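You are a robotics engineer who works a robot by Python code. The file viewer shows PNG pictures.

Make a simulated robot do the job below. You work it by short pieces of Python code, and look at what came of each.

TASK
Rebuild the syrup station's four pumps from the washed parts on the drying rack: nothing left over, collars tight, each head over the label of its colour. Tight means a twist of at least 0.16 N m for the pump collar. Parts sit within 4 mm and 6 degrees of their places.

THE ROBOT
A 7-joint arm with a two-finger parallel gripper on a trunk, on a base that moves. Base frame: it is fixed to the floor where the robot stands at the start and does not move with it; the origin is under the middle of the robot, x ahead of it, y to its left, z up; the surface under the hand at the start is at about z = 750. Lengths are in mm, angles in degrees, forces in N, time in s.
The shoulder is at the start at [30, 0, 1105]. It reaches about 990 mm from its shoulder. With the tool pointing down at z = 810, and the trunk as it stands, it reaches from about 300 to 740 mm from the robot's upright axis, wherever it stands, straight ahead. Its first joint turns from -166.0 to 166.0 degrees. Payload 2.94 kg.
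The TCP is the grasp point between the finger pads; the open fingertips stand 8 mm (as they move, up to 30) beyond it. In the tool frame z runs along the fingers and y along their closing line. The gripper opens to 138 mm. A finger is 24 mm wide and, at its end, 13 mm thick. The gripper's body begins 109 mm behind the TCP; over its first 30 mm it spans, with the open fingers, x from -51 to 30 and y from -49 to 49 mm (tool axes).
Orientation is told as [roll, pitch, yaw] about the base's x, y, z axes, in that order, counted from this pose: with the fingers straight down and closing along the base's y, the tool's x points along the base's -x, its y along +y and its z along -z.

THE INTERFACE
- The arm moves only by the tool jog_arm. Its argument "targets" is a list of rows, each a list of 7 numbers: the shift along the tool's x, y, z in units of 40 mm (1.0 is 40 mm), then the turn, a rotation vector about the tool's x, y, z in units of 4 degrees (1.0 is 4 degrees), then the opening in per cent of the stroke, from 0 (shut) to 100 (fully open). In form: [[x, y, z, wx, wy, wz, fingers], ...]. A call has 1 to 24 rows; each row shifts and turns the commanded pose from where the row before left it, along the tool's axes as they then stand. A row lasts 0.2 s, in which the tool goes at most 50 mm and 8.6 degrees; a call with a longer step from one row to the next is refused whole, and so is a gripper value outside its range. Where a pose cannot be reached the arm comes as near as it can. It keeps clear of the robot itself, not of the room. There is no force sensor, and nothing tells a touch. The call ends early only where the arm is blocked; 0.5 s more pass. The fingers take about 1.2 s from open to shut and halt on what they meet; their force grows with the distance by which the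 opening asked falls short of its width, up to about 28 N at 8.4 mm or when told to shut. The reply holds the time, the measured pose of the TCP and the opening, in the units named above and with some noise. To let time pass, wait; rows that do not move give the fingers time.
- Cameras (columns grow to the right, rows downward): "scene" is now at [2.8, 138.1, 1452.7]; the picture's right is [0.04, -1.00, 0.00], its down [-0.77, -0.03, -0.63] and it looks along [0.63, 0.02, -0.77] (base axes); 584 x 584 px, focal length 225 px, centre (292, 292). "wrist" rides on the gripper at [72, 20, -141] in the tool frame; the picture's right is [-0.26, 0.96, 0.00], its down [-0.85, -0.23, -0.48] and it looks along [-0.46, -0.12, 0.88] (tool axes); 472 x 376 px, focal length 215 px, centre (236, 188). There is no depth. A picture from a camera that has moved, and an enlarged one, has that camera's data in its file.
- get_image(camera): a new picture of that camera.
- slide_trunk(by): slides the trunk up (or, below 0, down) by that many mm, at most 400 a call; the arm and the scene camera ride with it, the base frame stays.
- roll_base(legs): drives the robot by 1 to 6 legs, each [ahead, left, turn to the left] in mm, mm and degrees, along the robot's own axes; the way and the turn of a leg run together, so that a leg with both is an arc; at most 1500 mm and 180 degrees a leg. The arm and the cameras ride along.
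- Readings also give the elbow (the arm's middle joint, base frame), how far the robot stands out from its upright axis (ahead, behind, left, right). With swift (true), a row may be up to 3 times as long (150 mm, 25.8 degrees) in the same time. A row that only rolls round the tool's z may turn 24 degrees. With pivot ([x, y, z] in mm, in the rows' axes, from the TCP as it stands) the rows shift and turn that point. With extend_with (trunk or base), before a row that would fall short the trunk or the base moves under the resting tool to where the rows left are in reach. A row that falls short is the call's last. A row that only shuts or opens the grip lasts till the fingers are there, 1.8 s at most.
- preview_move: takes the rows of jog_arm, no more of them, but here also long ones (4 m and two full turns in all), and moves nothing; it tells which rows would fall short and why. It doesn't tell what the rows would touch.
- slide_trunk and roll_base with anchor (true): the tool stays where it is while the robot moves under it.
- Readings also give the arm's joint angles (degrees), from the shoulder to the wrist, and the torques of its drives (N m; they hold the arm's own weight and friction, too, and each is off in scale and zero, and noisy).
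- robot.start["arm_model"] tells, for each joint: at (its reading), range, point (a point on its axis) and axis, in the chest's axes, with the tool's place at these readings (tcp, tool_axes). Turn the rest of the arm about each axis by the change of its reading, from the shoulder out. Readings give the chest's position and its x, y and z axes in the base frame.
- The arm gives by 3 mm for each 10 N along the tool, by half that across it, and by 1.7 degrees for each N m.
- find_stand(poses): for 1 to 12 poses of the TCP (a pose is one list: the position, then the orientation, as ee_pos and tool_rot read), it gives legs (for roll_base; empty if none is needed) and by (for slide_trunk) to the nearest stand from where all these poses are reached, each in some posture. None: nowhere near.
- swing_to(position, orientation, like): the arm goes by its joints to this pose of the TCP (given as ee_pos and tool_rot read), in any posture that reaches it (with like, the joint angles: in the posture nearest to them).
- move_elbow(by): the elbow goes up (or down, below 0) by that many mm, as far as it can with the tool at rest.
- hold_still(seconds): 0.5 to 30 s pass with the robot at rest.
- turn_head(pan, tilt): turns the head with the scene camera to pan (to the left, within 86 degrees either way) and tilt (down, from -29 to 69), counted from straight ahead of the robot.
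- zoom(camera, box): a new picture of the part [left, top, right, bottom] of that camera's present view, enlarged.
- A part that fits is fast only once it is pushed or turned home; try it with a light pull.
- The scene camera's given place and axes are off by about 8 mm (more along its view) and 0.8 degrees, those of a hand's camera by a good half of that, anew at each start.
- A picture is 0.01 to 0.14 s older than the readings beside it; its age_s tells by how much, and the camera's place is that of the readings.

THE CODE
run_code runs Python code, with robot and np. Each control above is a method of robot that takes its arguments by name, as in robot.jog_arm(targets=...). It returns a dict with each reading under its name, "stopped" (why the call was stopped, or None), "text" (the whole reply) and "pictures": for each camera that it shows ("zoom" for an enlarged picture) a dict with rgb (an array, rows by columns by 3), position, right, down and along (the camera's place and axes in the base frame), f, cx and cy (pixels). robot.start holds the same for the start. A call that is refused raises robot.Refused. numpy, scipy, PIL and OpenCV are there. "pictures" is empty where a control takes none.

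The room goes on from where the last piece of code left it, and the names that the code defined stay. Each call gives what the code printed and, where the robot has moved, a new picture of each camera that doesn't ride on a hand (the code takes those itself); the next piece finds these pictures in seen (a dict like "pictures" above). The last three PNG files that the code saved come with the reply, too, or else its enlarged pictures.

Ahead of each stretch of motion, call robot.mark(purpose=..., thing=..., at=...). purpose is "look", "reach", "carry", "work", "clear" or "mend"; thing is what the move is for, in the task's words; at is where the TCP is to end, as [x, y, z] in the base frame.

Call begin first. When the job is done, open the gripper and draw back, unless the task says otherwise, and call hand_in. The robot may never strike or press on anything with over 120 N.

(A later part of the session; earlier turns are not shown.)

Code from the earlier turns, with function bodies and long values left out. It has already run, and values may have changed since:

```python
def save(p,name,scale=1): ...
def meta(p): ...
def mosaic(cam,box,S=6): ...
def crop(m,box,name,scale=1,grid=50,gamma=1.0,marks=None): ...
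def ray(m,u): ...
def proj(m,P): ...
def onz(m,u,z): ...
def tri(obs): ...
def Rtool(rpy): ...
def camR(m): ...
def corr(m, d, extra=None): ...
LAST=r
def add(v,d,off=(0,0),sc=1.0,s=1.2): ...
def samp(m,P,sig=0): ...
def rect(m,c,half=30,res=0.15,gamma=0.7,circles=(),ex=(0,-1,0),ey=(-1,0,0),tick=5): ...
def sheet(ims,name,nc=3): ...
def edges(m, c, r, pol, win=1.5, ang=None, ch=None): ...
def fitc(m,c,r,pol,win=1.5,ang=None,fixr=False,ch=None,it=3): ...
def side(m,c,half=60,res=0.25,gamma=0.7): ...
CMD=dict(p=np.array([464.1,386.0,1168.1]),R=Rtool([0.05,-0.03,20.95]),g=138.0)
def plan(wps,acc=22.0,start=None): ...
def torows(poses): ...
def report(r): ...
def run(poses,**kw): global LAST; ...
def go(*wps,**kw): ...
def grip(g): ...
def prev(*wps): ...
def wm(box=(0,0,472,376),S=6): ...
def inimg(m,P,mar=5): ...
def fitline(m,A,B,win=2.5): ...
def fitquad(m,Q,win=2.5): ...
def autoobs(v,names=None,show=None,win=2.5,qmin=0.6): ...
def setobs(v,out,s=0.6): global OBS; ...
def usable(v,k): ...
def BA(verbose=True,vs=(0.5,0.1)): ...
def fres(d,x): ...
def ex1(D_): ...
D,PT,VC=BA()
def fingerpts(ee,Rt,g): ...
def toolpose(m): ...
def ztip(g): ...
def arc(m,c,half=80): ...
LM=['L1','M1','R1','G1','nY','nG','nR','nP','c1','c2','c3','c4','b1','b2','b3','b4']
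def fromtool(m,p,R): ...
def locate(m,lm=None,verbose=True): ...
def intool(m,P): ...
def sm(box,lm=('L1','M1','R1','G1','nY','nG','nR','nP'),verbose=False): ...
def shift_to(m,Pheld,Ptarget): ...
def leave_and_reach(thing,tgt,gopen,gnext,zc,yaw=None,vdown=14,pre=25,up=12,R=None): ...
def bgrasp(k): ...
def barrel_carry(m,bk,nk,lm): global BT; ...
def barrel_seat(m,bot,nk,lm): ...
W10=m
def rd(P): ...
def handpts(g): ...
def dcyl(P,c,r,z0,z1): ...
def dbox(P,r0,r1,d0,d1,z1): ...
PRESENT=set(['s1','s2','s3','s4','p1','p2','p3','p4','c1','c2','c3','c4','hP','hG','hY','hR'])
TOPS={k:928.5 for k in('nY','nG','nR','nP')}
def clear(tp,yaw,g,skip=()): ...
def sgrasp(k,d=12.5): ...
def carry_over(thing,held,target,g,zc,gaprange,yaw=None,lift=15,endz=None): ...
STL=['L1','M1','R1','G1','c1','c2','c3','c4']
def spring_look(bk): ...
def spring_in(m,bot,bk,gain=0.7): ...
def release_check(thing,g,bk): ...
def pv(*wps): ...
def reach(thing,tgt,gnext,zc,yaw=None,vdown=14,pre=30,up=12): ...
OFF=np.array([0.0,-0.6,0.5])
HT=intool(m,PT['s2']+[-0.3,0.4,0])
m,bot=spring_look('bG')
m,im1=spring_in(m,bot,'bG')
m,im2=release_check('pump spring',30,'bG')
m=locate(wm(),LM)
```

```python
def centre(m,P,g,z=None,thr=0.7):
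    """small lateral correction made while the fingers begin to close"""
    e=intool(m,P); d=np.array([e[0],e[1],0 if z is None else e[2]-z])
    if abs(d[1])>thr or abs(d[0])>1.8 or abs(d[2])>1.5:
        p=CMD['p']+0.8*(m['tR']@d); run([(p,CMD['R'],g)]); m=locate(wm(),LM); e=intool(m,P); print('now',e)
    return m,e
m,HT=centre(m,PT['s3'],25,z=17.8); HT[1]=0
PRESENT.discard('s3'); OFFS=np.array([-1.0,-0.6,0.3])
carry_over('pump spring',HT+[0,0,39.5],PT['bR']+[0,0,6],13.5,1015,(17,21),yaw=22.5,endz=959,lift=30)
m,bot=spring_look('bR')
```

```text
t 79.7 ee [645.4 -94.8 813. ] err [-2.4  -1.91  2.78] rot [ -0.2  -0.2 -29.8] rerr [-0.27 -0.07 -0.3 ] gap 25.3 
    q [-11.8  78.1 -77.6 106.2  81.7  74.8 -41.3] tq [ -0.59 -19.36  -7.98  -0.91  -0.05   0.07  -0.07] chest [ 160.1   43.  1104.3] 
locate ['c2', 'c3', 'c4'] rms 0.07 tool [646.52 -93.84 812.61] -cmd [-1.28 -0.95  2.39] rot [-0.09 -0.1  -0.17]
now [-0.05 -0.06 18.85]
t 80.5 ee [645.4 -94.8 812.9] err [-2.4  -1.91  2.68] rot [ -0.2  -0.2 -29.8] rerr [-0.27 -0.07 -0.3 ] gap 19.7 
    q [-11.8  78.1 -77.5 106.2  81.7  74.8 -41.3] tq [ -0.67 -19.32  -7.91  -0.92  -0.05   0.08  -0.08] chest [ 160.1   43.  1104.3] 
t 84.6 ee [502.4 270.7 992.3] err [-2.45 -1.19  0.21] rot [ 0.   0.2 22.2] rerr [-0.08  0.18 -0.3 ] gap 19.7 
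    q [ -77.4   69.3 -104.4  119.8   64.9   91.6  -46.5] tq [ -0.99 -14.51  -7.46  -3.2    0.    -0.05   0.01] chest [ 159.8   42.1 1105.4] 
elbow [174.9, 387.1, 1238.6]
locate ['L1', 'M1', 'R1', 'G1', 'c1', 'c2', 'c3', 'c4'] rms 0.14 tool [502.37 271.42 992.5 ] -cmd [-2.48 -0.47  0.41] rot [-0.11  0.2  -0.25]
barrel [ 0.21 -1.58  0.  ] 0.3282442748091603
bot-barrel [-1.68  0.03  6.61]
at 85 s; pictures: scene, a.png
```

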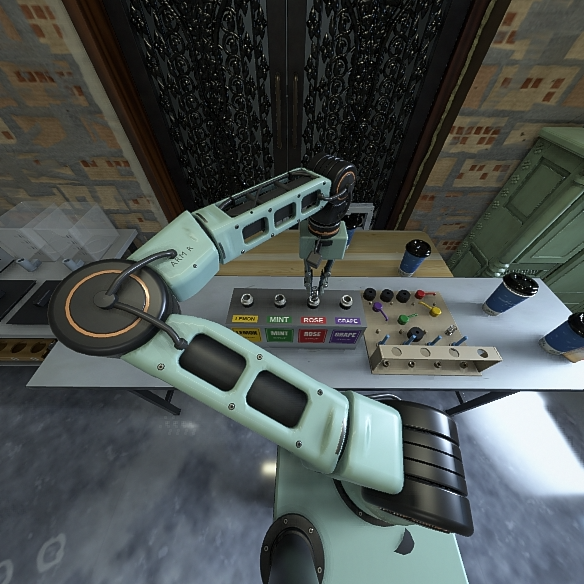

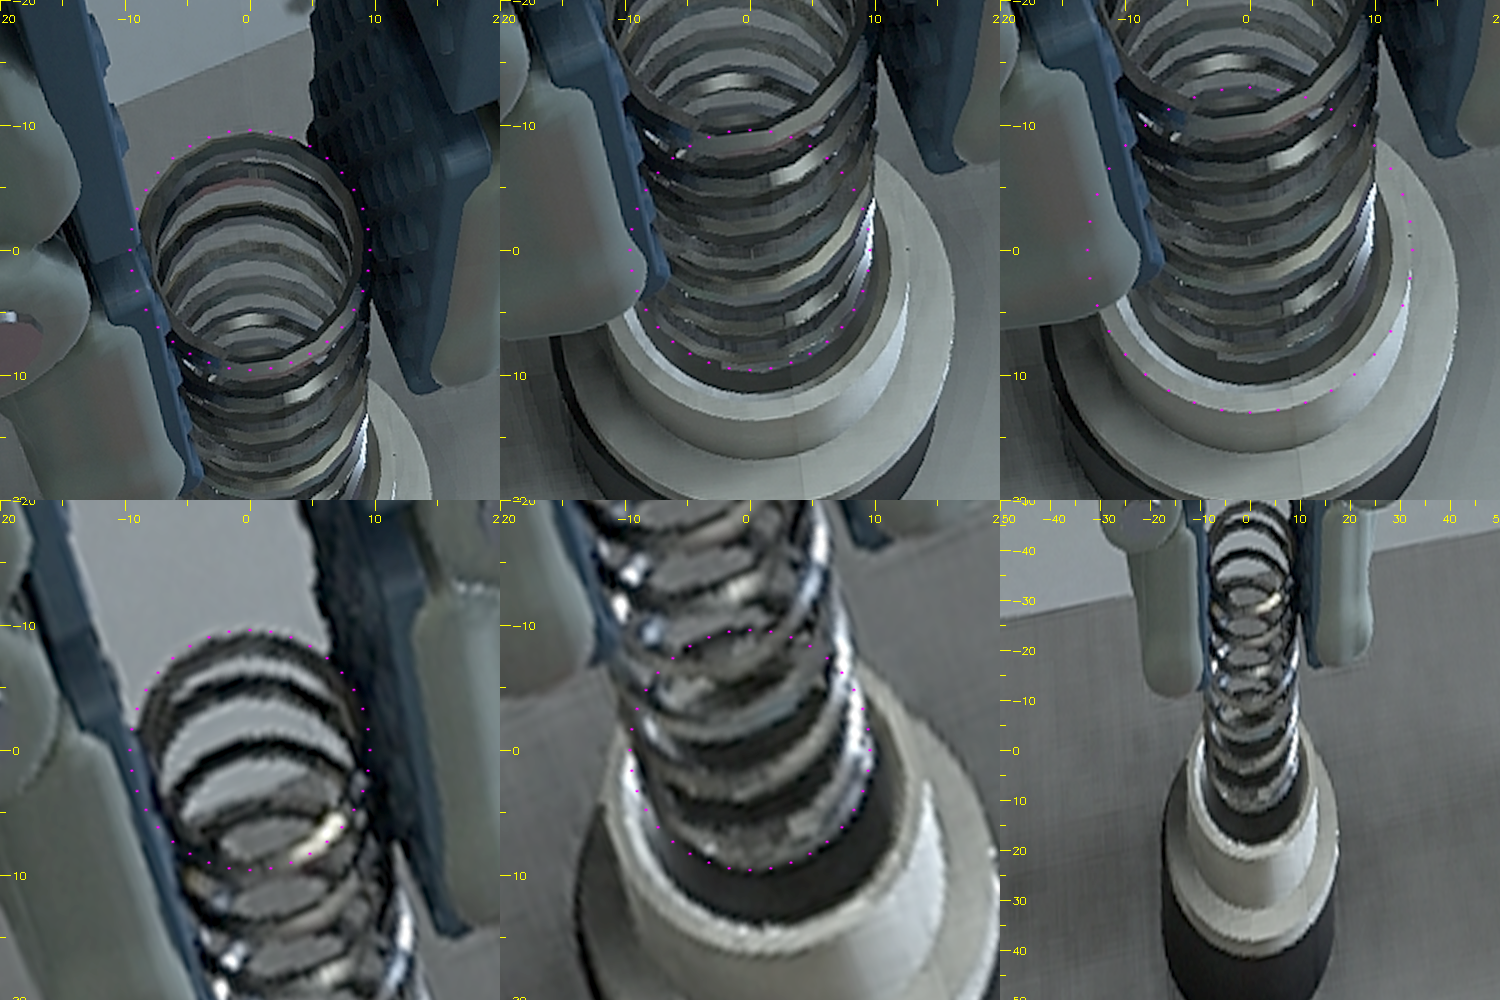

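```python
m,im1=spring_in(m,bot,'bR',0.85)
assert m['tp'][2]<961.5
m,im2=release_check('pump spring',30,'bR')
OFF=np.array([-0.5,-0.7,0.8])
reach('pump spring',sgrasp('s4',12.5)-OFF,30,1000,yaw=22.5,vdown=12)
m=locate(wm(),LM); print('s4 in tool',intool(m,PT['s4']))
sheet([im1,im2,rect(m,PT['s4'],25,0.1,circles=[(PT['s4'],9.6)])],'a.png')
```

```text
t 86.0 ee [504.5 270.5 961.4] err [-1.78 -1.37  1.55] rot [ 0.   0.2 22.2] rerr [-0.08  0.18 -0.3 ] gap 19.7 
    q [ -76.9   71.4 -100.8  121.8   68.4   89.2  -47.7] tq [ -0.45 -15.09  -7.46  -2.77  -0.05   0.04  -0.08] chest [ 159.7   42.1 1105.2] 
locate ['M1', 'R1', 'G1', 'c1', 'c2', 'c3', 'c4'] rms 0.16 tool [503.37 270.85 961.07] -cmd [-2.92 -1.02  1.22] rot [-0.14  0.2  -0.26]
top [-0.56 -0.49 14.18]
t 86.5 ee [504.7 270.4 961.3] err [-1.58 -1.47  1.45] rot [ 0.1  0.1 22.5] rerr [ 0.05  0.13 -0.  ] gap 29.6 
    q [ -76.9   71.3 -100.8  121.8   68.4   89.1  -48.1] tq [ -0.43 -15.26  -7.47  -2.86  -0.1    0.03  -0.06] chest [ 159.7   42.1 1105.1] 
every row is in reach
t 91.0 ee [ 675.8 -168.8  811. ] err [-1.86 -1.63  0.23] rot [ 0.1  0.1 22.5] rerr [ 0.05  0.13 -0.  ] gap 29.6 
    q [  2.6  74.  -70.4  93.5  74.   70.2 -92.1] tq [ -0.95 -22.19  -8.25  -2.58  -0.1    0.09  -0.01] chest [ 160.3   42.6 1103. ] 
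elbow [528.8, 131.6, 1193.8]
locate ['c2', 'c3', 'c4'] rms 0.16 tool [ 676.   -167.17  811.08] -cmd [-1.66  0.    0.32] rot [-0.07  0.19  0.22]
s4 in tool [-0.86 -1.1  17.31]
at 91 s; pictures: scene, a.png
```

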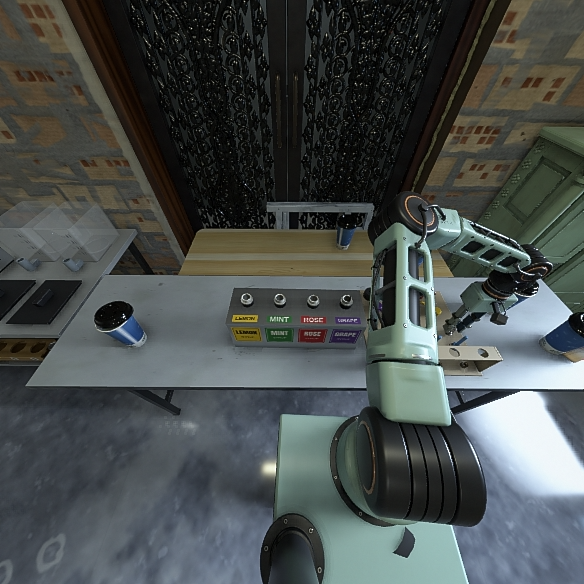

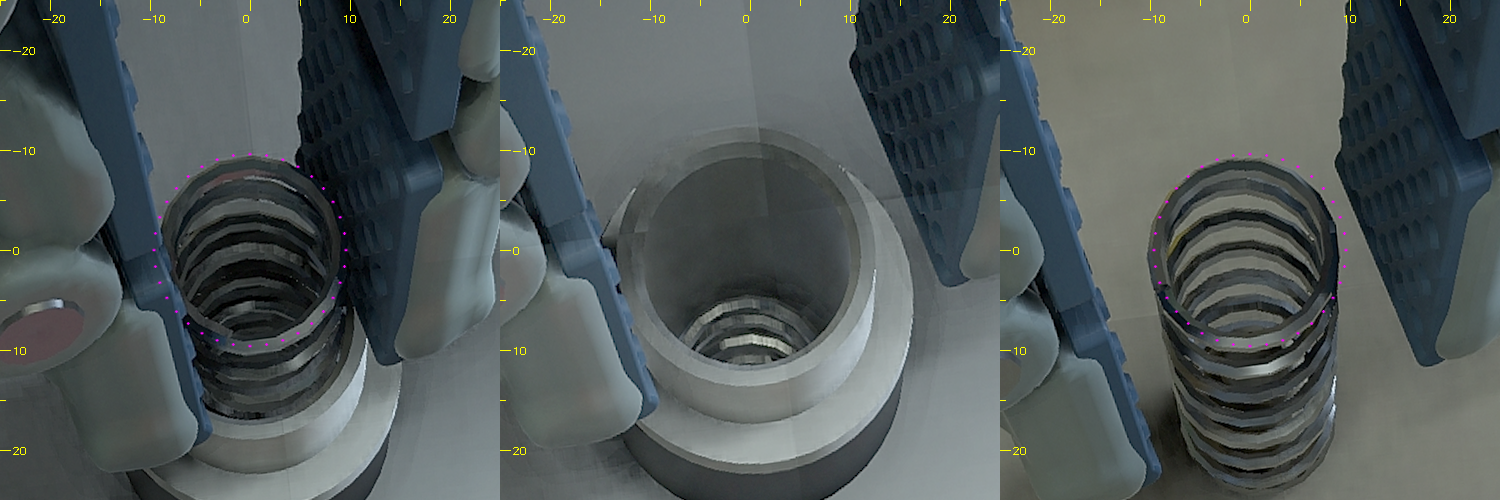

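```python
def barrels_now(keys='YGRP'):
    S=sm([222,270,370,330])
    for k in keys:
        c,rr,q=fitc(S,PT['n'+k]+[0,0,13],13,-1); print(k,c-PT['n'+k],round(rr,2),round(q,2))
        if q>0.65 and abs(rr-13)<0.2: PT['b'+k]=c
    return S
S=barrels_now()
HT=intool(m,PT['s4']+[-0.1,0.7,0]); HT[1]=0
PRESENT.discard('s4'); OFFS=np.array([-1.5,-0.6,0.5])
carry_over('pump spring',HT+[0,0,39.5],PT['bP']+[0,0,6],13.5,1015,(17,21),endz=959,lift=20)
m,bot=spring_look('bP')
```

```text
Y [-0.99 -0.12 13.  ] 13.01 0.8
G [-0.36  0.73 13.  ] 13.01 0.82
R [-0.67 -0.56 13.  ] 13.01 0.84
P [ 1.12 -0.03 13.  ] 13.0 0.88
t 91.8 ee [ 675.8 -168.8  811.3] err [-1.86 -1.63  0.53] rot [ 0.1  0.1 22.5] rerr [ 0.05  0.13 -0.  ] gap 19.7 
    q [  2.5  73.9 -70.5  93.5  74.   70.2 -92.2] tq [ -0.48 -21.8   -7.72  -2.18  -0.11   0.05  -0.04] chest [ 160.3   42.6 1102.9] 
t 95.6 ee [541.  183.8 990.7] err [-0.94  0.14  0.34] rot [ 0.2  0.  22.5] rerr [ 0.18  0.08 -0.  ] gap 19.7 
    q [ -64.9   65.1 -103.   121.2   62.2   87.5  -60.2] tq [ -0.15 -14.13  -6.71  -3.46   0.02   0.    -0.13] chest [ 160.3   42.7 1103.2] 
elbow [245.2, 374.8, 1264.4]
locate ['M1', 'R1', 'G1', 'c1', 'c2', 'c3', 'c4'] rms 0.17 tool [540.32 183.28 991.57] -cmd [-1.62 -0.38  1.21] rot [0.   0.08 0.19]
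barrel [-0.04 -0.03  0.  ] 0.5801526717557252
bot-barrel [-0.2   0.23  7.21]
at 96 s; pictures: scene, a.png
```

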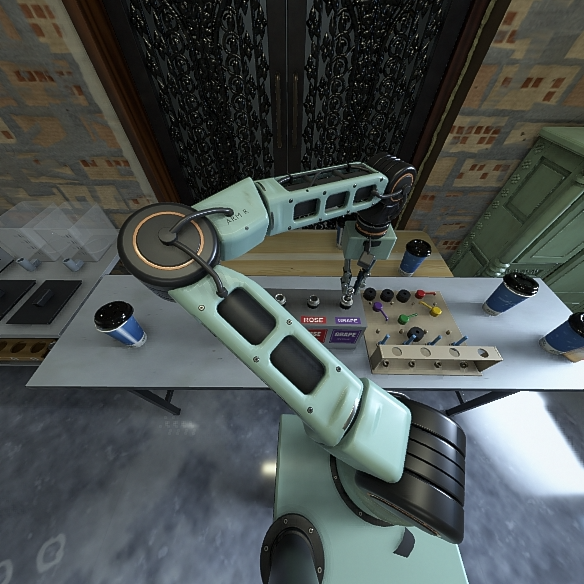

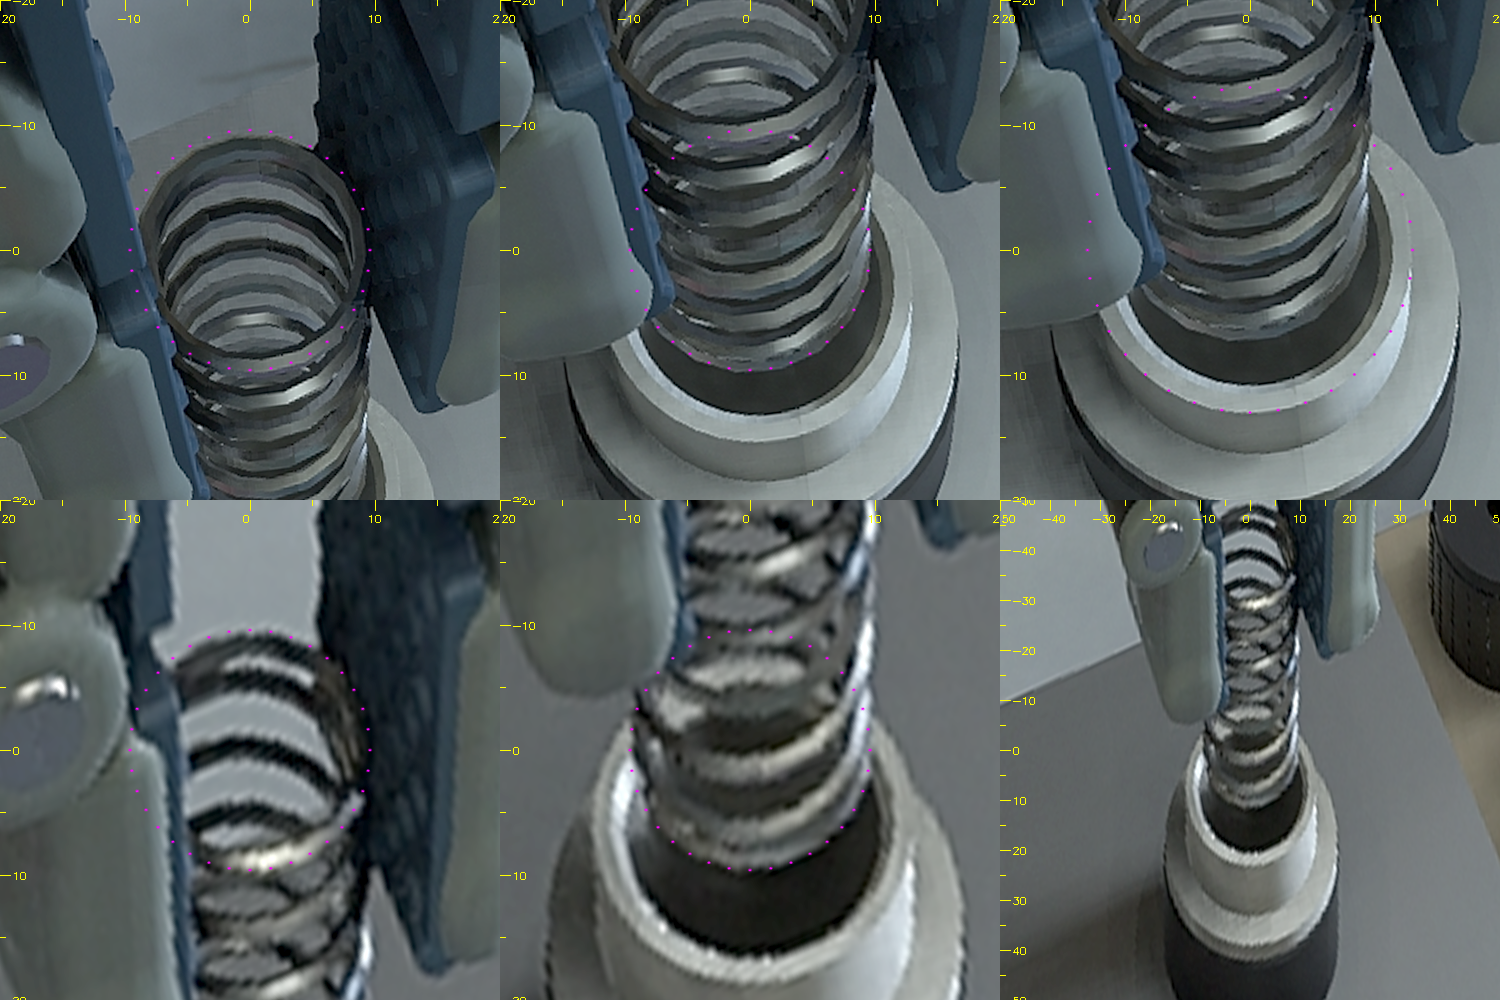

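```python
Wh=m
m,im1=spring_in(m,bot,'bP',0.7)
assert m['tp'][2]<962
m,im2=release_check('pump spring',26,'bP')
ims=[im1,im2]
for k in ['p1','p2','p3','p4']:
    for v in (W10,Wh,m):
        if inimg(v,PT[k],25):
            c,rr,q=fitc(v,PT[k],3.2,-1,win=1.0); print(k,c-PT[k],round(rr,2),q)
ims.append(side(W10,PT['p3']-[0,0,35],50,0.2))
ims+= [rect(W10,PT[k]-[0,0,55],25,0.1,circles=[(PT[k],9.6)]) for k in('p1','p2','p3')]
sheet(ims,'a.png')
for k in ['p1','p2','p3','p4']: print(k,clear(PT[k]+[0,0,-18+29],22.5,24,[k,'s1','s2','s3','s4']))
```

```text
t 97.0 ee [539.2 182.1 959.2] err [-2.89 -1.4  -0.65] rot [ 0.2  0.  22.5] rerr [ 0.18  0.08 -0.  ] gap 19.7 
    q [-64.4  66.9 -99.3 123.6  65.7  84.7 -61.5] tq [ -1.14 -14.33  -7.48  -2.96  -0.04  -0.05  -0.01] chest [ 160.3   42.7 1102.5] 
locate ['R1', 'G1', 'c2', 'c3', 'c4'] rms 0.18 tool [539.31 182.55 959.65] -cmd [-2.77 -0.95 -0.2 ] rot [-0.    0.09  0.18]
top [-1.16 -0.5  14.29]
t 97.6 ee [539.9 181.6 961. ] err [-2.19 -1.9   1.15] rot [ 0.1  0.  22.5] rerr [ 0.09  0.04 -0.  ] gap 26.1 
    q [-64.5  66.8 -99.5 123.5  65.5  84.8 -61.5] tq [ -0.56 -14.72  -7.24  -3.74  -0.09   0.03  -0.02] chest [ 160.3   42.7 1102.5] 
p1 [ 0.52 -0.48  0.  ] 3.69 0.5833333333333334
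p1 [ 0.53 -0.44  0.  ] 3.65 0.5666666666666667
p1 [ 0.53 -0.36  0.  ] 3.59 0.55
p2 [ 0.6  -0.27  0.  ] 3.42 0.55
p2 [ 0.56 -0.19  0.  ] 3.37 0.5916666666666667
p2 [ 0.55 -0.04  0.  ] 3.27 0.6166666666666667
p3 [ 0.78 -0.01  0.  ] 3.22 0.7333333333333333
p3 [0.73 0.03 0.  ] 3.2 0.7666666666666667
p3 [0.73 0.08 0.  ] 3.21 0.85
p1 (28.6, 'shelf')
p2 (19.8, 'c4')
p3 (19.9, 'c4')
p4 (28.3, 'shelf')
at 98 s; pictures: scene, a.png
```

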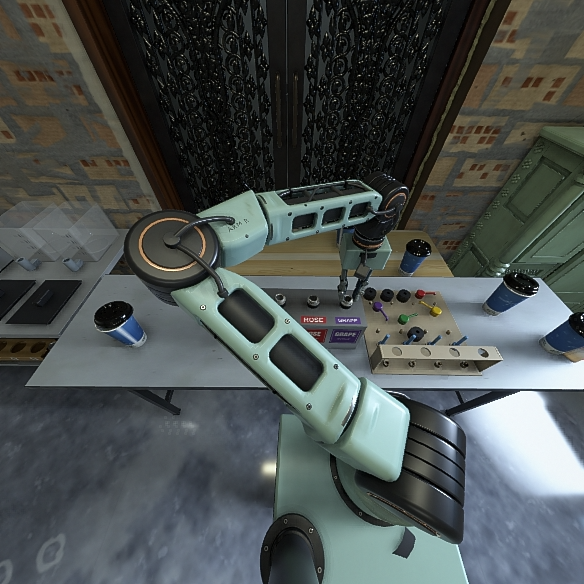

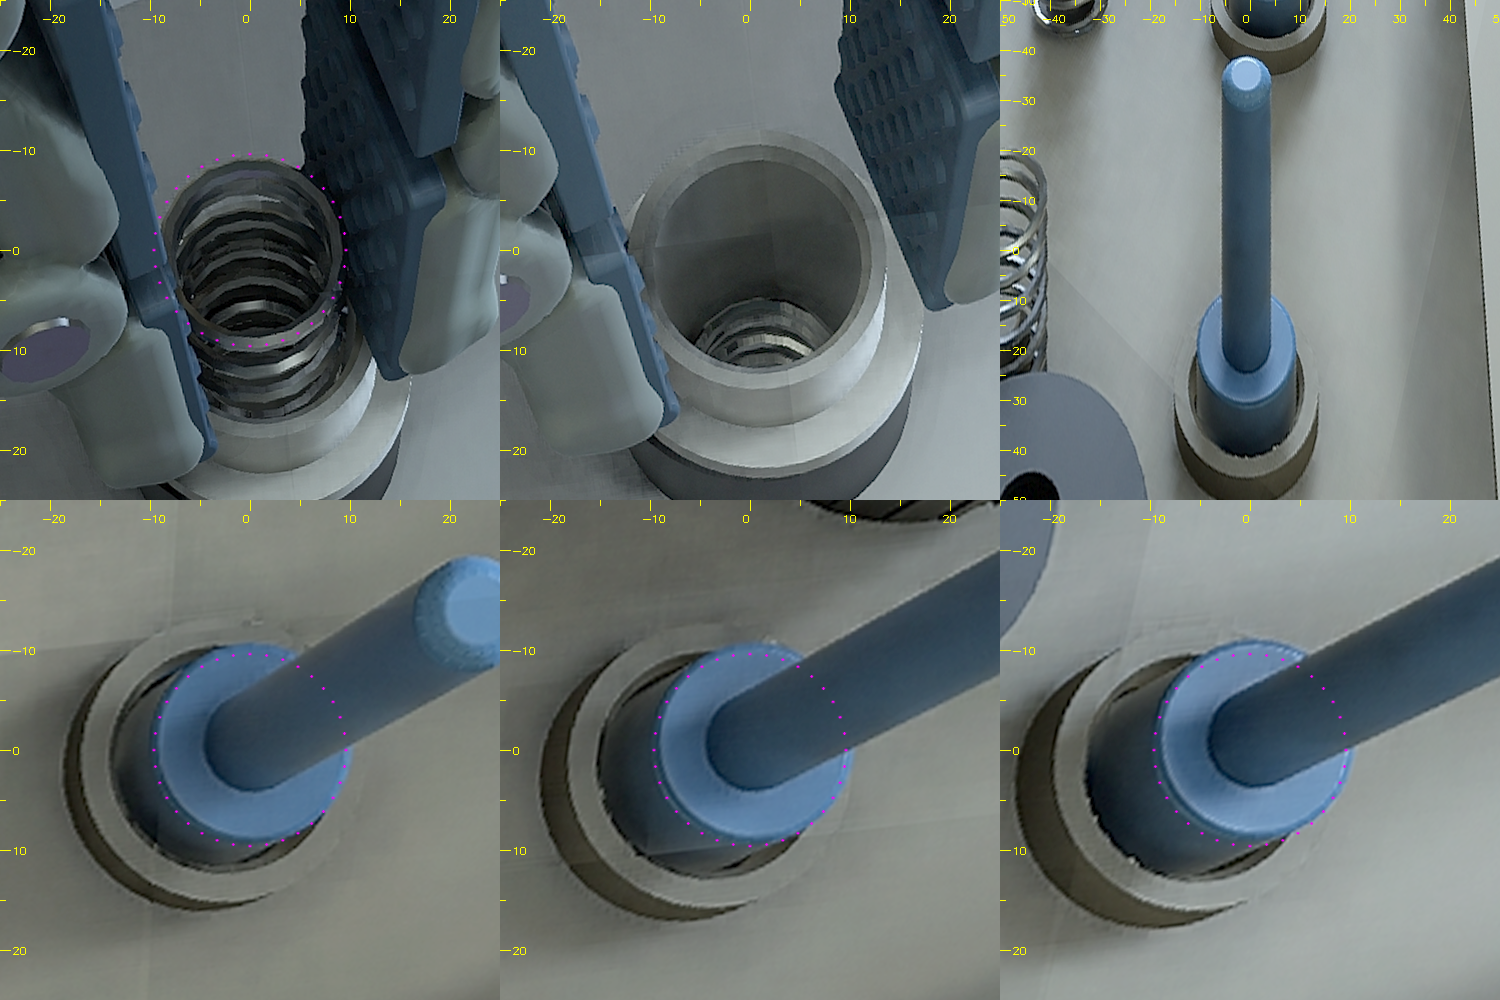

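```python
for k in ['p1','p2','p3','p4']: PT[k]=PT[k]+[0.62,-0.25,0]; 
def pgrasp(k,d=19): return PT[k]+[0,0,-d+29.0]
OFF=np.array([-1.5,-0.8,0.6])
reach('pump piston',pgrasp('p1')-OFF,22,995,yaw=22.5,vdown=14)
def piston_at(m,k):
    c,rr,q=fitc(m,PT[k]-[0,0,54.5],9.8,0,win=1.5,ang=arc(m,PT[k],100),fixr=True); print('disc',c-PT[k],q)
    print(k,'in tool',intool(m,PT[k]))
    return [rect(m,PT[k],20,0.1,circles=[(PT[k],3.2)]),rect(m,PT[k]-[0,0,54.5],20,0.1,circles=[(PT[k],9.8)])]
m=locate(wm(),LM); sheet(piston_at(m,'p1'),'a.png')
```

```text
every row is in reach
t 100.5 ee [538.1  34.2 834.1] err [-2.18 -1.4   0.86] rot [-0.1 -0.1 22.6] rerr [-0.05 -0.13  0.1 ] gap 22.3 
    q [-38.4  66.8 -78.7 132.2  79.3  66.5 -90.9] tq [  0.02 -14.87  -6.45  -1.53   0.03   0.02  -0.12] chest [ 160.3   42.6 1103. ] 
elbow [386.2, 319.2, 1237.9]
locate ['c1', 'c2', 'c4'] rms 0.11 tool [538.5   34.57 834.69] -cmd [-1.78 -1.03  1.45] rot [-0.1  -0.06  0.19]
disc [  0.17   0.05 -54.5 ] 0.594059405940594
p1 in tool [-0.34  0.12 10.85]
at 100 s; pictures: scene, a.png
```

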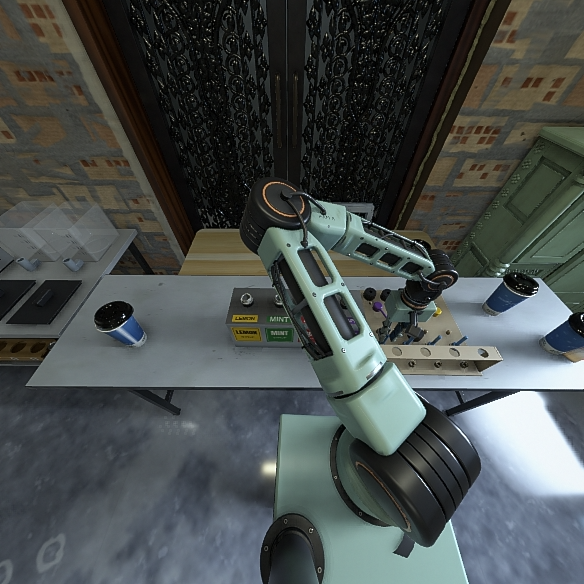

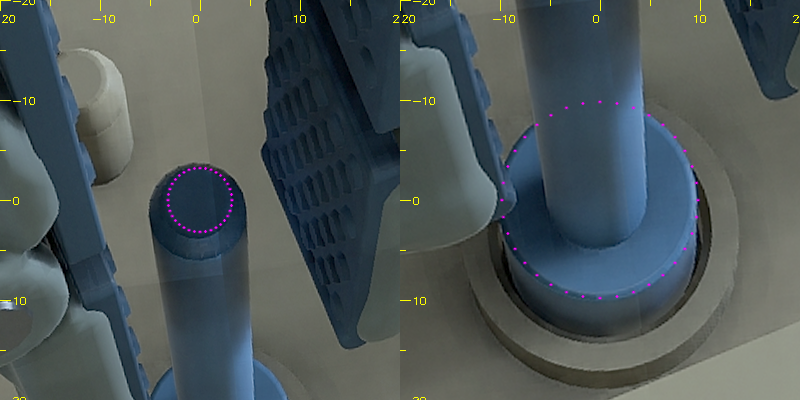

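```python
PL=69.6
def piston_look(bk):
    m=locate(wm(),[k for k in STL if k in LM])
    top=m['tp']+m['tR']@HT; dis=m['tp']+m['tR']@(HT+[0,0,54.5]); bot=m['tp']+m['tR']@(HT+[0,0,PL])
    c,rr,q=fitc(m,PT[bk],13.0,-1,win=1.0,ang=arc(m,PT[bk],75),fixr=True); print('barrel',c-PT[bk],q)
    if q>0.8: PT[bk]=c
    c,rr,q=fitc(m,dis,9.8,0,win=1.0,ang=np.r_[arc(m,dis,110)],fixr=True); print('disc',c-dis,q)
    print('bot-barrel',bot-PT[bk])
    S=sm([222,230,370,330])
    sheet([rect(m,top,20,0.08,circles=[(top,3.2)]),rect(m,dis,20,0.08,circles=[(dis,9.8)]),rect(m,PT[bk],20,0.08,circles=[(PT[bk],13)]),rect(S,dis,20,0.08,circles=[(dis,9.8)]),rect(S,bot,20,0.08,circles=[(bot,9.8)]),side(S,bot+[0,0,20],50,0.2)],'a.png',3)
    return m,bot
HT=intool(m,PT['p1']); HT[1]=0
PRESENT.discard('p1'); OFFS=np.array([-1.8,-1.0,0.4])
carry_over('pump piston',HT+[0,0,PL],PT['bY']+[0,0,6],2,1040,(7,11),endz=980,lift=18)
m,bot=piston_look('bY')
```

```text
t 101.2 ee [539.2  34.  834.9] err [-1.08 -1.6   1.66] rot [-0.1 -0.1 22.6] rerr [-0.05 -0.13  0.1 ] gap 10.0 
    q [-38.3  66.8 -78.7 132.1  79.3  66.5 -90.8] tq [ -0.58 -15.12  -6.74  -1.45  -0.08   0.05  -0.07] chest [ 160.3   42.6 1102.9] 
t 105.3 ee [ 430.3  449.6 1014.3] err [-1.59 -0.89  0.19] rot [ 0.  -0.1 22.6] rerr [ 0.04 -0.09  0.1 ] gap 10.0 
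    q [ -91.8   69.1 -101.   102.3   67.1   95.5  -15.3] tq [ -1.16 -17.48  -7.99  -2.91  -0.11   0.02  -0.01] chest [ 160.3   42.6 1103.3] 
elbow [87.4, 376.7, 1239.5]
locate ['L1', 'M1', 'R1', 'c1', 'c2', 'c3'] rms 0.13 tool [ 429.11  448.63 1014.46] -cmd [-2.78 -1.87  0.34] rot [-0.01 -0.03  0.21]
barrel [ 0.   -0.15  0.  ] 0.7105263157894737
disc [-0.64 -0.17  0.  ] 0.5045045045045045
bot-barrel [-0.94 -0.88  5.94]
at 105 s; pictures: scene, a.png
```

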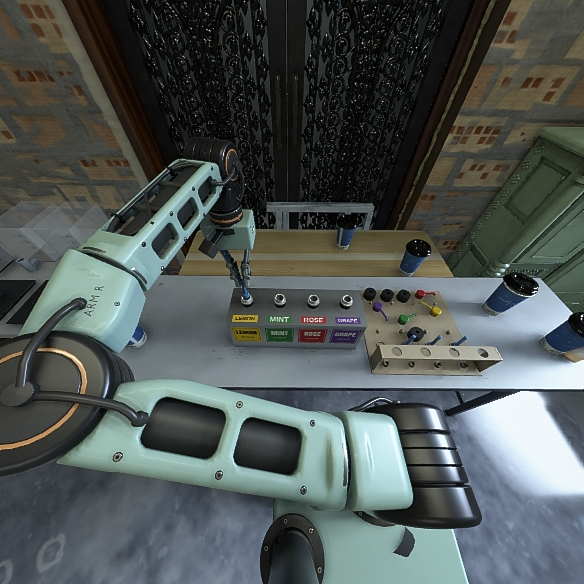

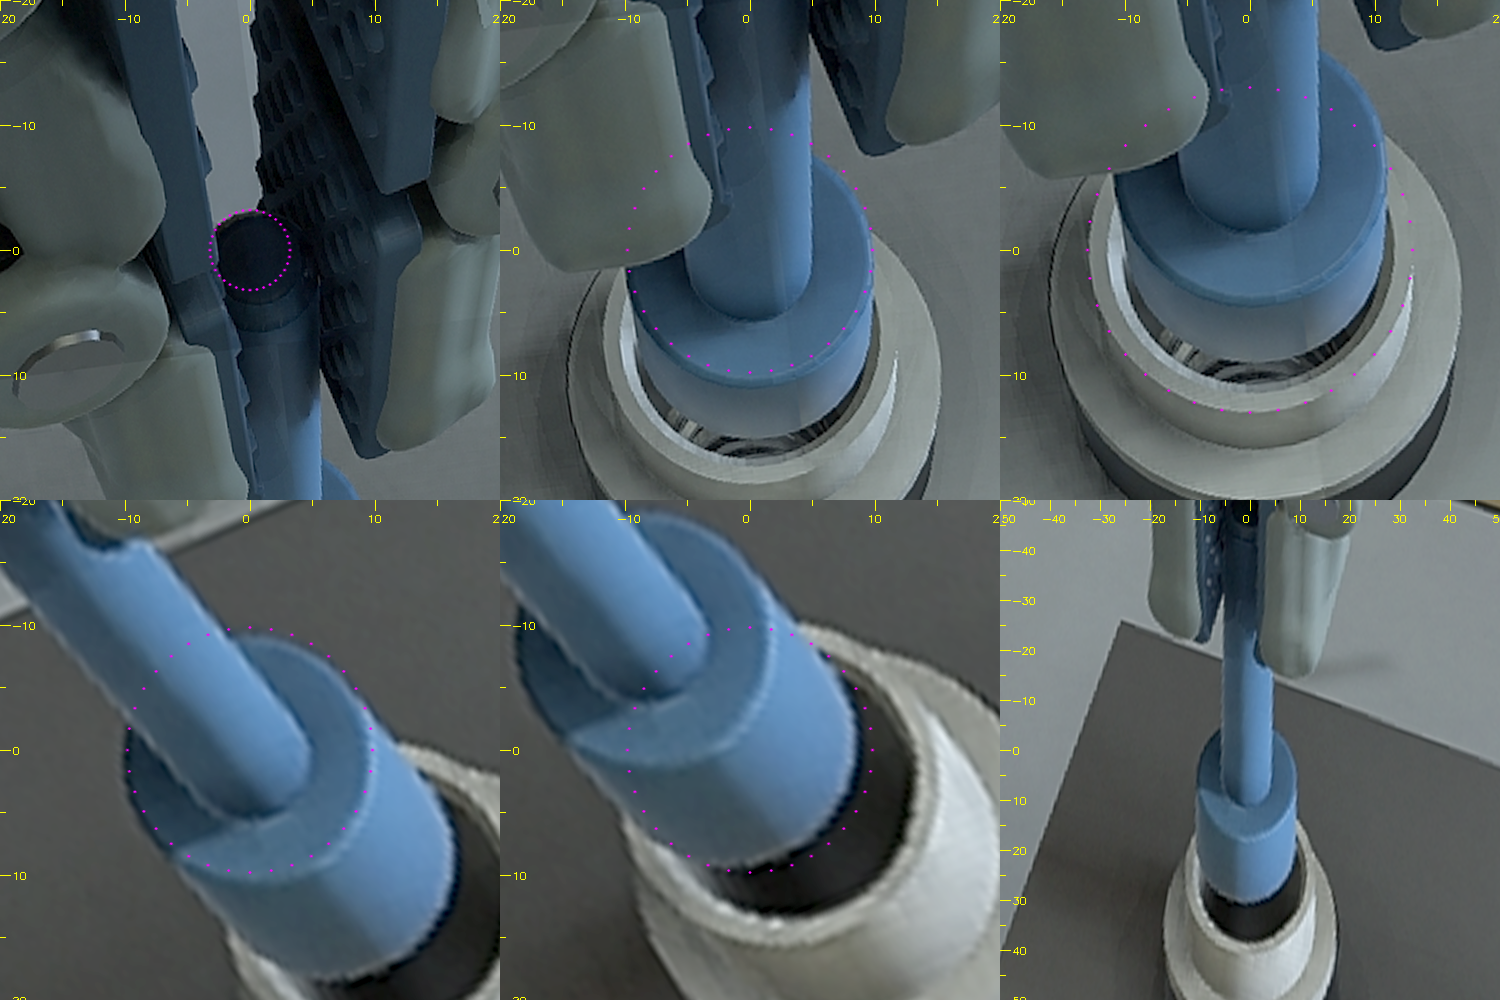

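```python
def piston_in(m,bot,bk,gain=0.85):
    t=CMD['p']+gain*np.r_[(PT[bk]-bot)[:2],0]; zf=899.8+PL+HT[2]-0.4
    go(dict(p=t+[0,0,-2],b=1,v=3),dict(p=t+[0,0,-11],v=5),dict(p=[t[0],t[1],zf],v=11))
    m=locate(wm(),[k for k in STL if k in LM]); top=m['tp']+m['tR']@HT; print('top',top-PT[bk])
    return m,rect(m,PT[bk],25,0.1,circles=[(PT[bk],13)])
m,im1=piston_in(m,bot+[-0.7,-0.1,0],'bY')
S=sm([222,230,370,330]); sheet([im1,side(S,PT['bY']+[0,0,20],50,0.2)],'a.png')
```

```text
t 106.9 ee [433.1 449.5 980.4] err [-0.18 -1.83  0.55] rot [-0.1 -0.1 22.6] rerr [-0.05 -0.13  0.1 ] gap 10.0 
    q [-91.6  71.9 -98.1 104.4  70.3  92.9 -16.3] tq [ -0.92 -18.23  -8.26  -2.19   0.     0.    -0.1 ] chest [ 159.8   41.6 1105.9] 
locate ['L1', 'M1', 'R1', 'c1', 'c2'] rms 0.16 tool [431.62 450.19 980.22] -cmd [-1.67 -1.14  0.37] rot [-0.08 -0.08  0.23]
top [ 1.54  0.68 41.31]
at 107 s; pictures: scene, a.png
```

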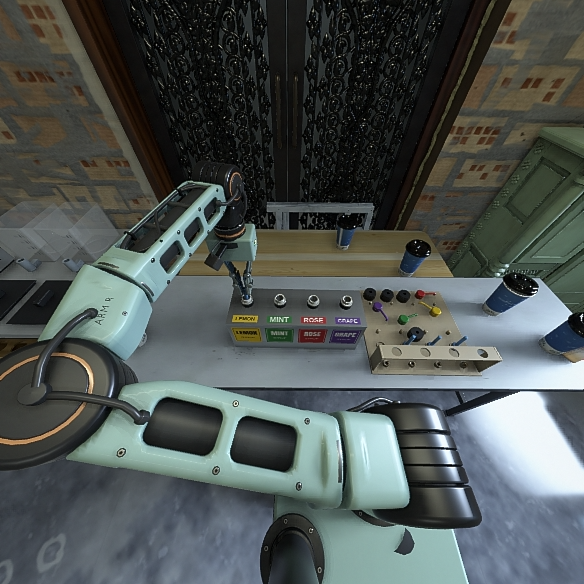

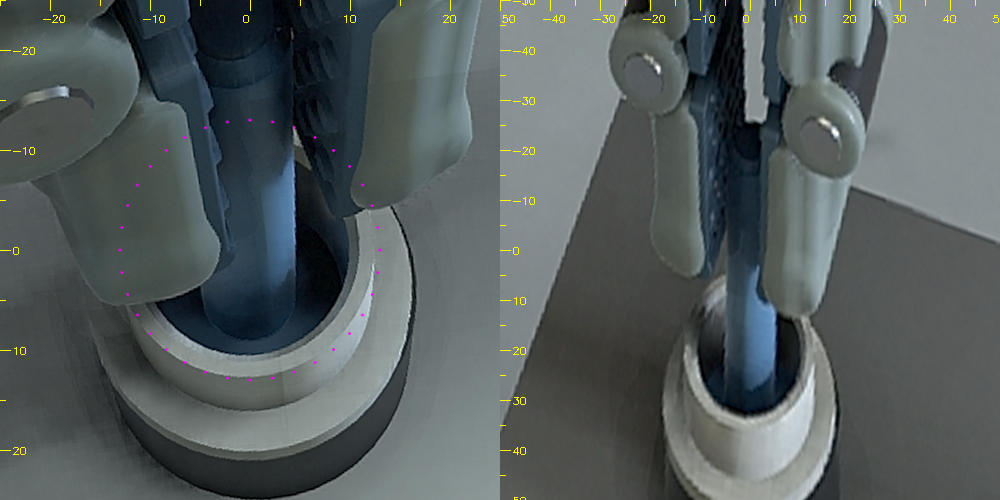

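```python
m,im2=release_check('pump piston',22,'bY')
TOPS['nY']=970
reach('pump piston',pgrasp('p2')-OFF,22,1025,yaw=22.5,vdown=14,up=24)
m=locate(wm(),LM); ims=piston_at(m,'p2')
S=barrels_now('YG'); ims.append(side(S,PT['bY']+[0,0,20],40,0.2)); ims.append(rect(S,PT['bY']+[0,0,41],20,0.1,circles=[(PT['bY'],3.2)]))
sheet(ims,'a.png',4)
```

```text
t 107.5 ee [433.1 449.4 980.4] err [-0.18 -1.93  0.55] rot [-0.1 -0.1 22.6] rerr [-0.05 -0.13  0.1 ] gap 21.6 
    q [-91.6  71.9 -98.1 104.4  70.3  92.9 -16.3] tq [ -0.49 -18.03  -8.12  -2.34  -0.06   0.04  -0.07] chest [ 159.7   41.5 1105.9] 
every row is in reach
t 112.2 ee [569.  -40.5 835. ] err [-1.84 -2.34  1.76] rot [-0.1 -0.1 22.6] rerr [-0.05 -0.13  0.1 ] gap 21.6 
    q [-19.8  56.2 -68.4 124.4  69.7  55.4 -93.2] tq [ -0.82 -16.25  -5.97  -2.45  -0.08   0.09  -0.08] chest [ 159.7   41.6 1106. ] 
elbow [441.1, 230.0, 1295.0]
locate ['c1', 'c2', 'c3'] rms 0.11 tool [569.3  -38.75 835.29] -cmd [-1.54 -0.59  2.04] rot [-0.04 -0.16  0.17]
disc [ -0.31   0.08 -54.5 ] 0.5742574257425742
p2 in tool [ 0.07 -0.19 11.45]
Y [-0.73  0.4  13.  ] 13.0 0.64
G [-0.39  0.7  13.  ] 13.0 0.78
at 112 s; pictures: scene, a.png
```

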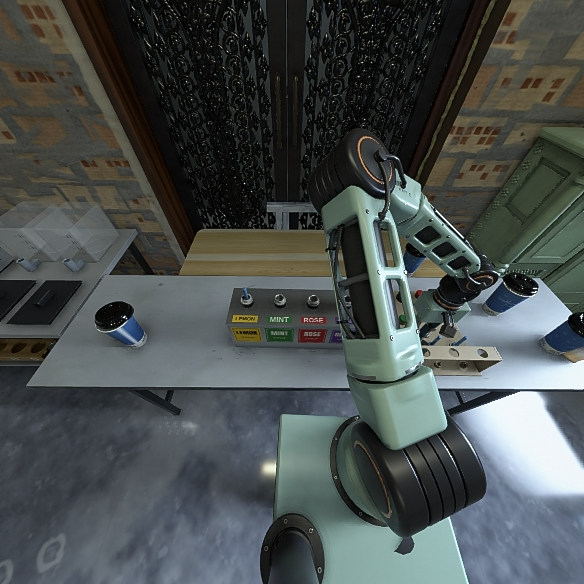

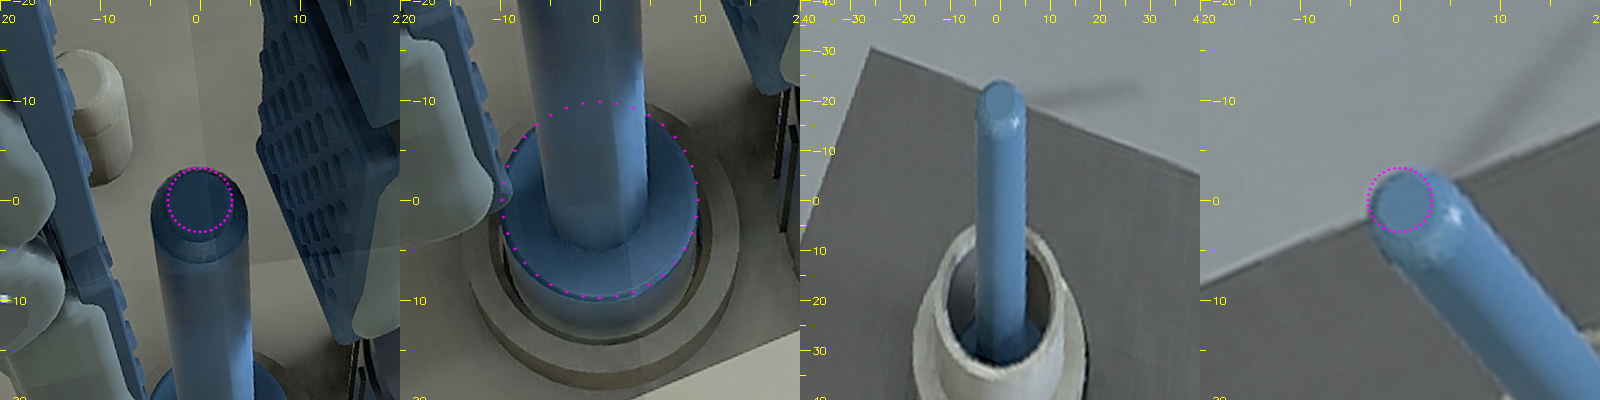

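```python
def take(thing,P,g,gaprange,lm=None):
    robot.mark(purpose='reach',thing=thing,at=[float(a) for a in CMD['p']])
    r=grip(g)
    assert gaprange[0]<r['finger_gap']<gaprange[1],'gap'
    m=locate(wm(),lm or LM); h=intool(m,P); print('held',h); h[1]=0
    return m,h
def carry(thing,held,target,zc,yaw=None,lift=15,endz=None,b=55):
    R=CMD['R'] if yaw is None else Rtool([0,0,yaw])
    p=CMD['p'].copy(); t=np.array(target,float)-R@held-OFFS
    w_=(dict(p=p+[0,0,lift],v=14),dict(p=[p[0],p[1],zc],b=b,v=42),dict(p=[t[0],t[1],zc],b=min(25,zc-t[2]),R=R),dict(p=t,v=18))
    assert pv(*w_)
    robot.mark(purpose='carry',thing=thing,at=[t[0],t[1],t[2] if endz is None else endz])
    go(*w_)
    print('elbow',LAST['elbow'])
m,HT=take('pump piston',PT['p2']+[-0.3,0,0],2,(7,11))
PRESENT.discard('p2'); OFFS=np.array([-2.0,-1.2,0.4])
carry('pump piston',HT+[0,0,PL],PT['bG']+[0,0,6],1040,endz=980,lift=18)
m,bot=piston_look('bG')
```

```text
t 112.9 ee [569.  -40.5 835. ] err [-1.84 -2.34  1.76] rot [-0.1 -0.1 22.6] rerr [-0.05 -0.13  0.1 ] gap 10.0 
    q [-19.9  56.2 -68.5 124.4  69.7  55.4 -93.2] tq [ -0.42 -15.59  -6.15  -2.92  -0.06   0.08  -0.06] chest [ 159.7   41.5 1106. ] 
locate ['c1', 'c3'] rms 0.14 tool [569.25 -38.62 835.36] -cmd [-1.59 -0.46  2.12] rot [-0.05 -0.17  0.18]
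held [ 0.36 -0.21 11.52]
every row is in reach
t 116.9 ee [ 467.3  363.4 1014.7] err [-2.32  0.36 -0.06] rot [ 0.  -0.2 22.6] rerr [ 0.08 -0.18  0.1 ] gap 10.0 
    q [ -87.2   66.9 -103.5  111.7   63.6   93.   -29.6] tq [ -0.41 -15.57  -7.27  -3.82   0.01  -0.01   0.05] chest [ 159.8   41.5 1105. ] 
elbow [117.9, 374.0, 1252.8]
locate ['L1', 'M1', 'R1', 'G1', 'c1', 'c2', 'c3'] rms 0.12 tool [ 466.71  362.29 1015.56] -cmd [-2.91 -0.75  0.8 ] rot [-0.05 -0.08  0.24]
barrel [-0.03 -0.09  0.  ] 0.75
disc [ 0.32 -0.15  0.  ] 0.5405405405405406
bot-barrel [-0.8   0.39  6.4 ]
at 117 s; pictures: scene, a.png
```

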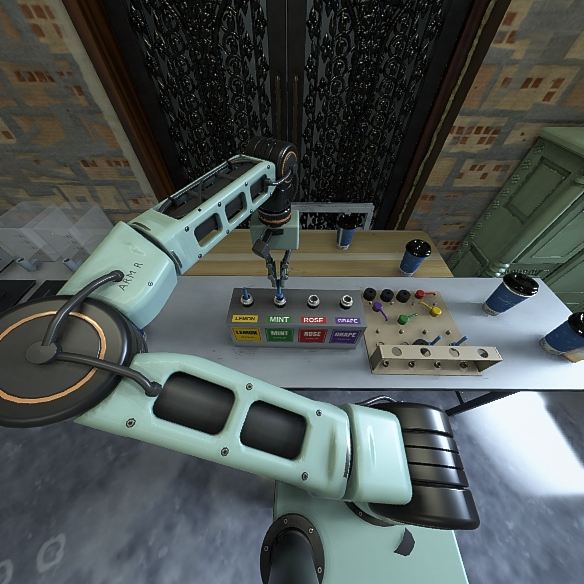

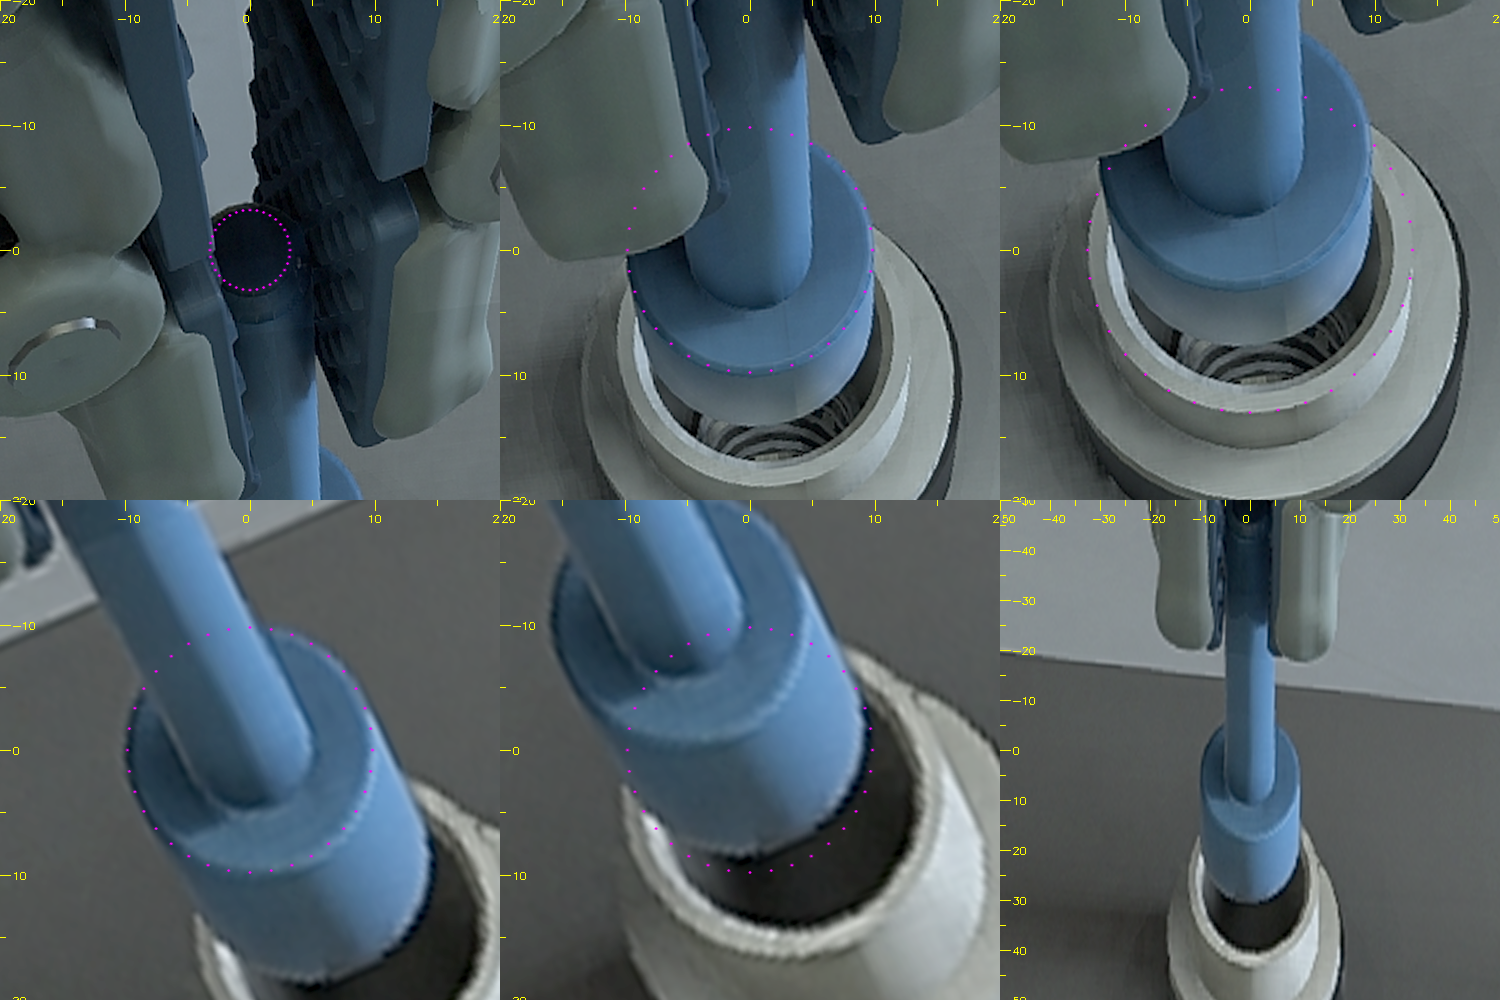

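```python
m,im1=piston_in(m,bot+[0.15,0,0],'bG',0.7)
assert m['tp'][2]-CMD['p'][2]<2.2
m,im2=release_check('pump piston',22,'bG')
TOPS['nG']=970; OFF=np.array([-1.6,-0.8,1.2])
reach('pump piston',pgrasp('p3')-OFF,22,1025,yaw=22.5,vdown=14,up=24)
m=locate(wm(),LM); ims=piston_at(m,'p3')
S=barrels_now('YGR'); ims.append(side(S,PT['bG']+[0,0,20],40,0.2)); ims.append(rect(S,PT['bG']+[0,0,40],20,0.1,circles=[(PT['bG'],3.2)]))
sheet(ims,'a.png',4)
```

```text
t 118.4 ee [469.7 362.1 979. ] err [-0.37 -0.67 -1.52] rot [-0.1 -0.1 22.6] rerr [-0.05 -0.13  0.1 ] gap 10.0 
    q [ -86.8   69.2 -100.1  114.2   67.    90.1  -30.9] tq [ -0.66 -15.63  -7.7   -3.03  -0.01  -0.06   0.02] chest [ 159.8   41.5 1104.8] 
locate ['L1', 'M1', 'R1', 'G1', 'c1', 'c2', 'c3'] rms 0.14 tool [468.23 362.   980.68] -cmd [-1.84 -0.77  0.17] rot [-0.09 -0.09  0.22]
top [ 0.63  0.14 41.12]
t 119.0 ee [469.7 361.9 978.8] err [-0.37 -0.87 -1.72] rot [-0.1 -0.2 22.6] rerr [-0.02 -0.22  0.1 ] gap 21.6 
    q [ -86.9   69.2 -100.   114.2   67.    90.1  -30.9] tq [ -0.7  -16.35  -7.71  -2.81  -0.07   0.03  -0.09] chest [ 159.8   41.5 1104.8] 
every row is in reach
t 123.6 ee [ 600.5 -113.3  833.1] err [-0.71 -1.29  0.5 ] rot [-0.1 -0.1 22.6] rerr [-0.05 -0.13  0.1 ] gap 21.6 
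    q [ -6.7  60.  -67.  113.9  68.1  59.1 -96.5] tq [ -0.22 -17.71  -6.45  -2.75   0.03  -0.03  -0.12] chest [ 159.9   41.6 1104.8] 
elbow [479.9, 170.6, 1271.2]
locate ['c1', 'c2'] rms 0.21 tool [ 600.34 -112.9   833.65] -cmd [-0.88 -0.89  1.04] rot [-0.06 -0.09  0.09]
disc [ -0.27  -0.09 -54.5 ] 0.6237623762376238
p3 in tool [0.64 0.38 9.84]
Y [-0.72  0.51 13.  ] 12.98 0.69
G [ 0.71  0.28 13.  ] 13.0 0.67
R [-0.7  -0.58 13.  ] 13.01 0.84
at 124 s; pictures: scene, a.png
```

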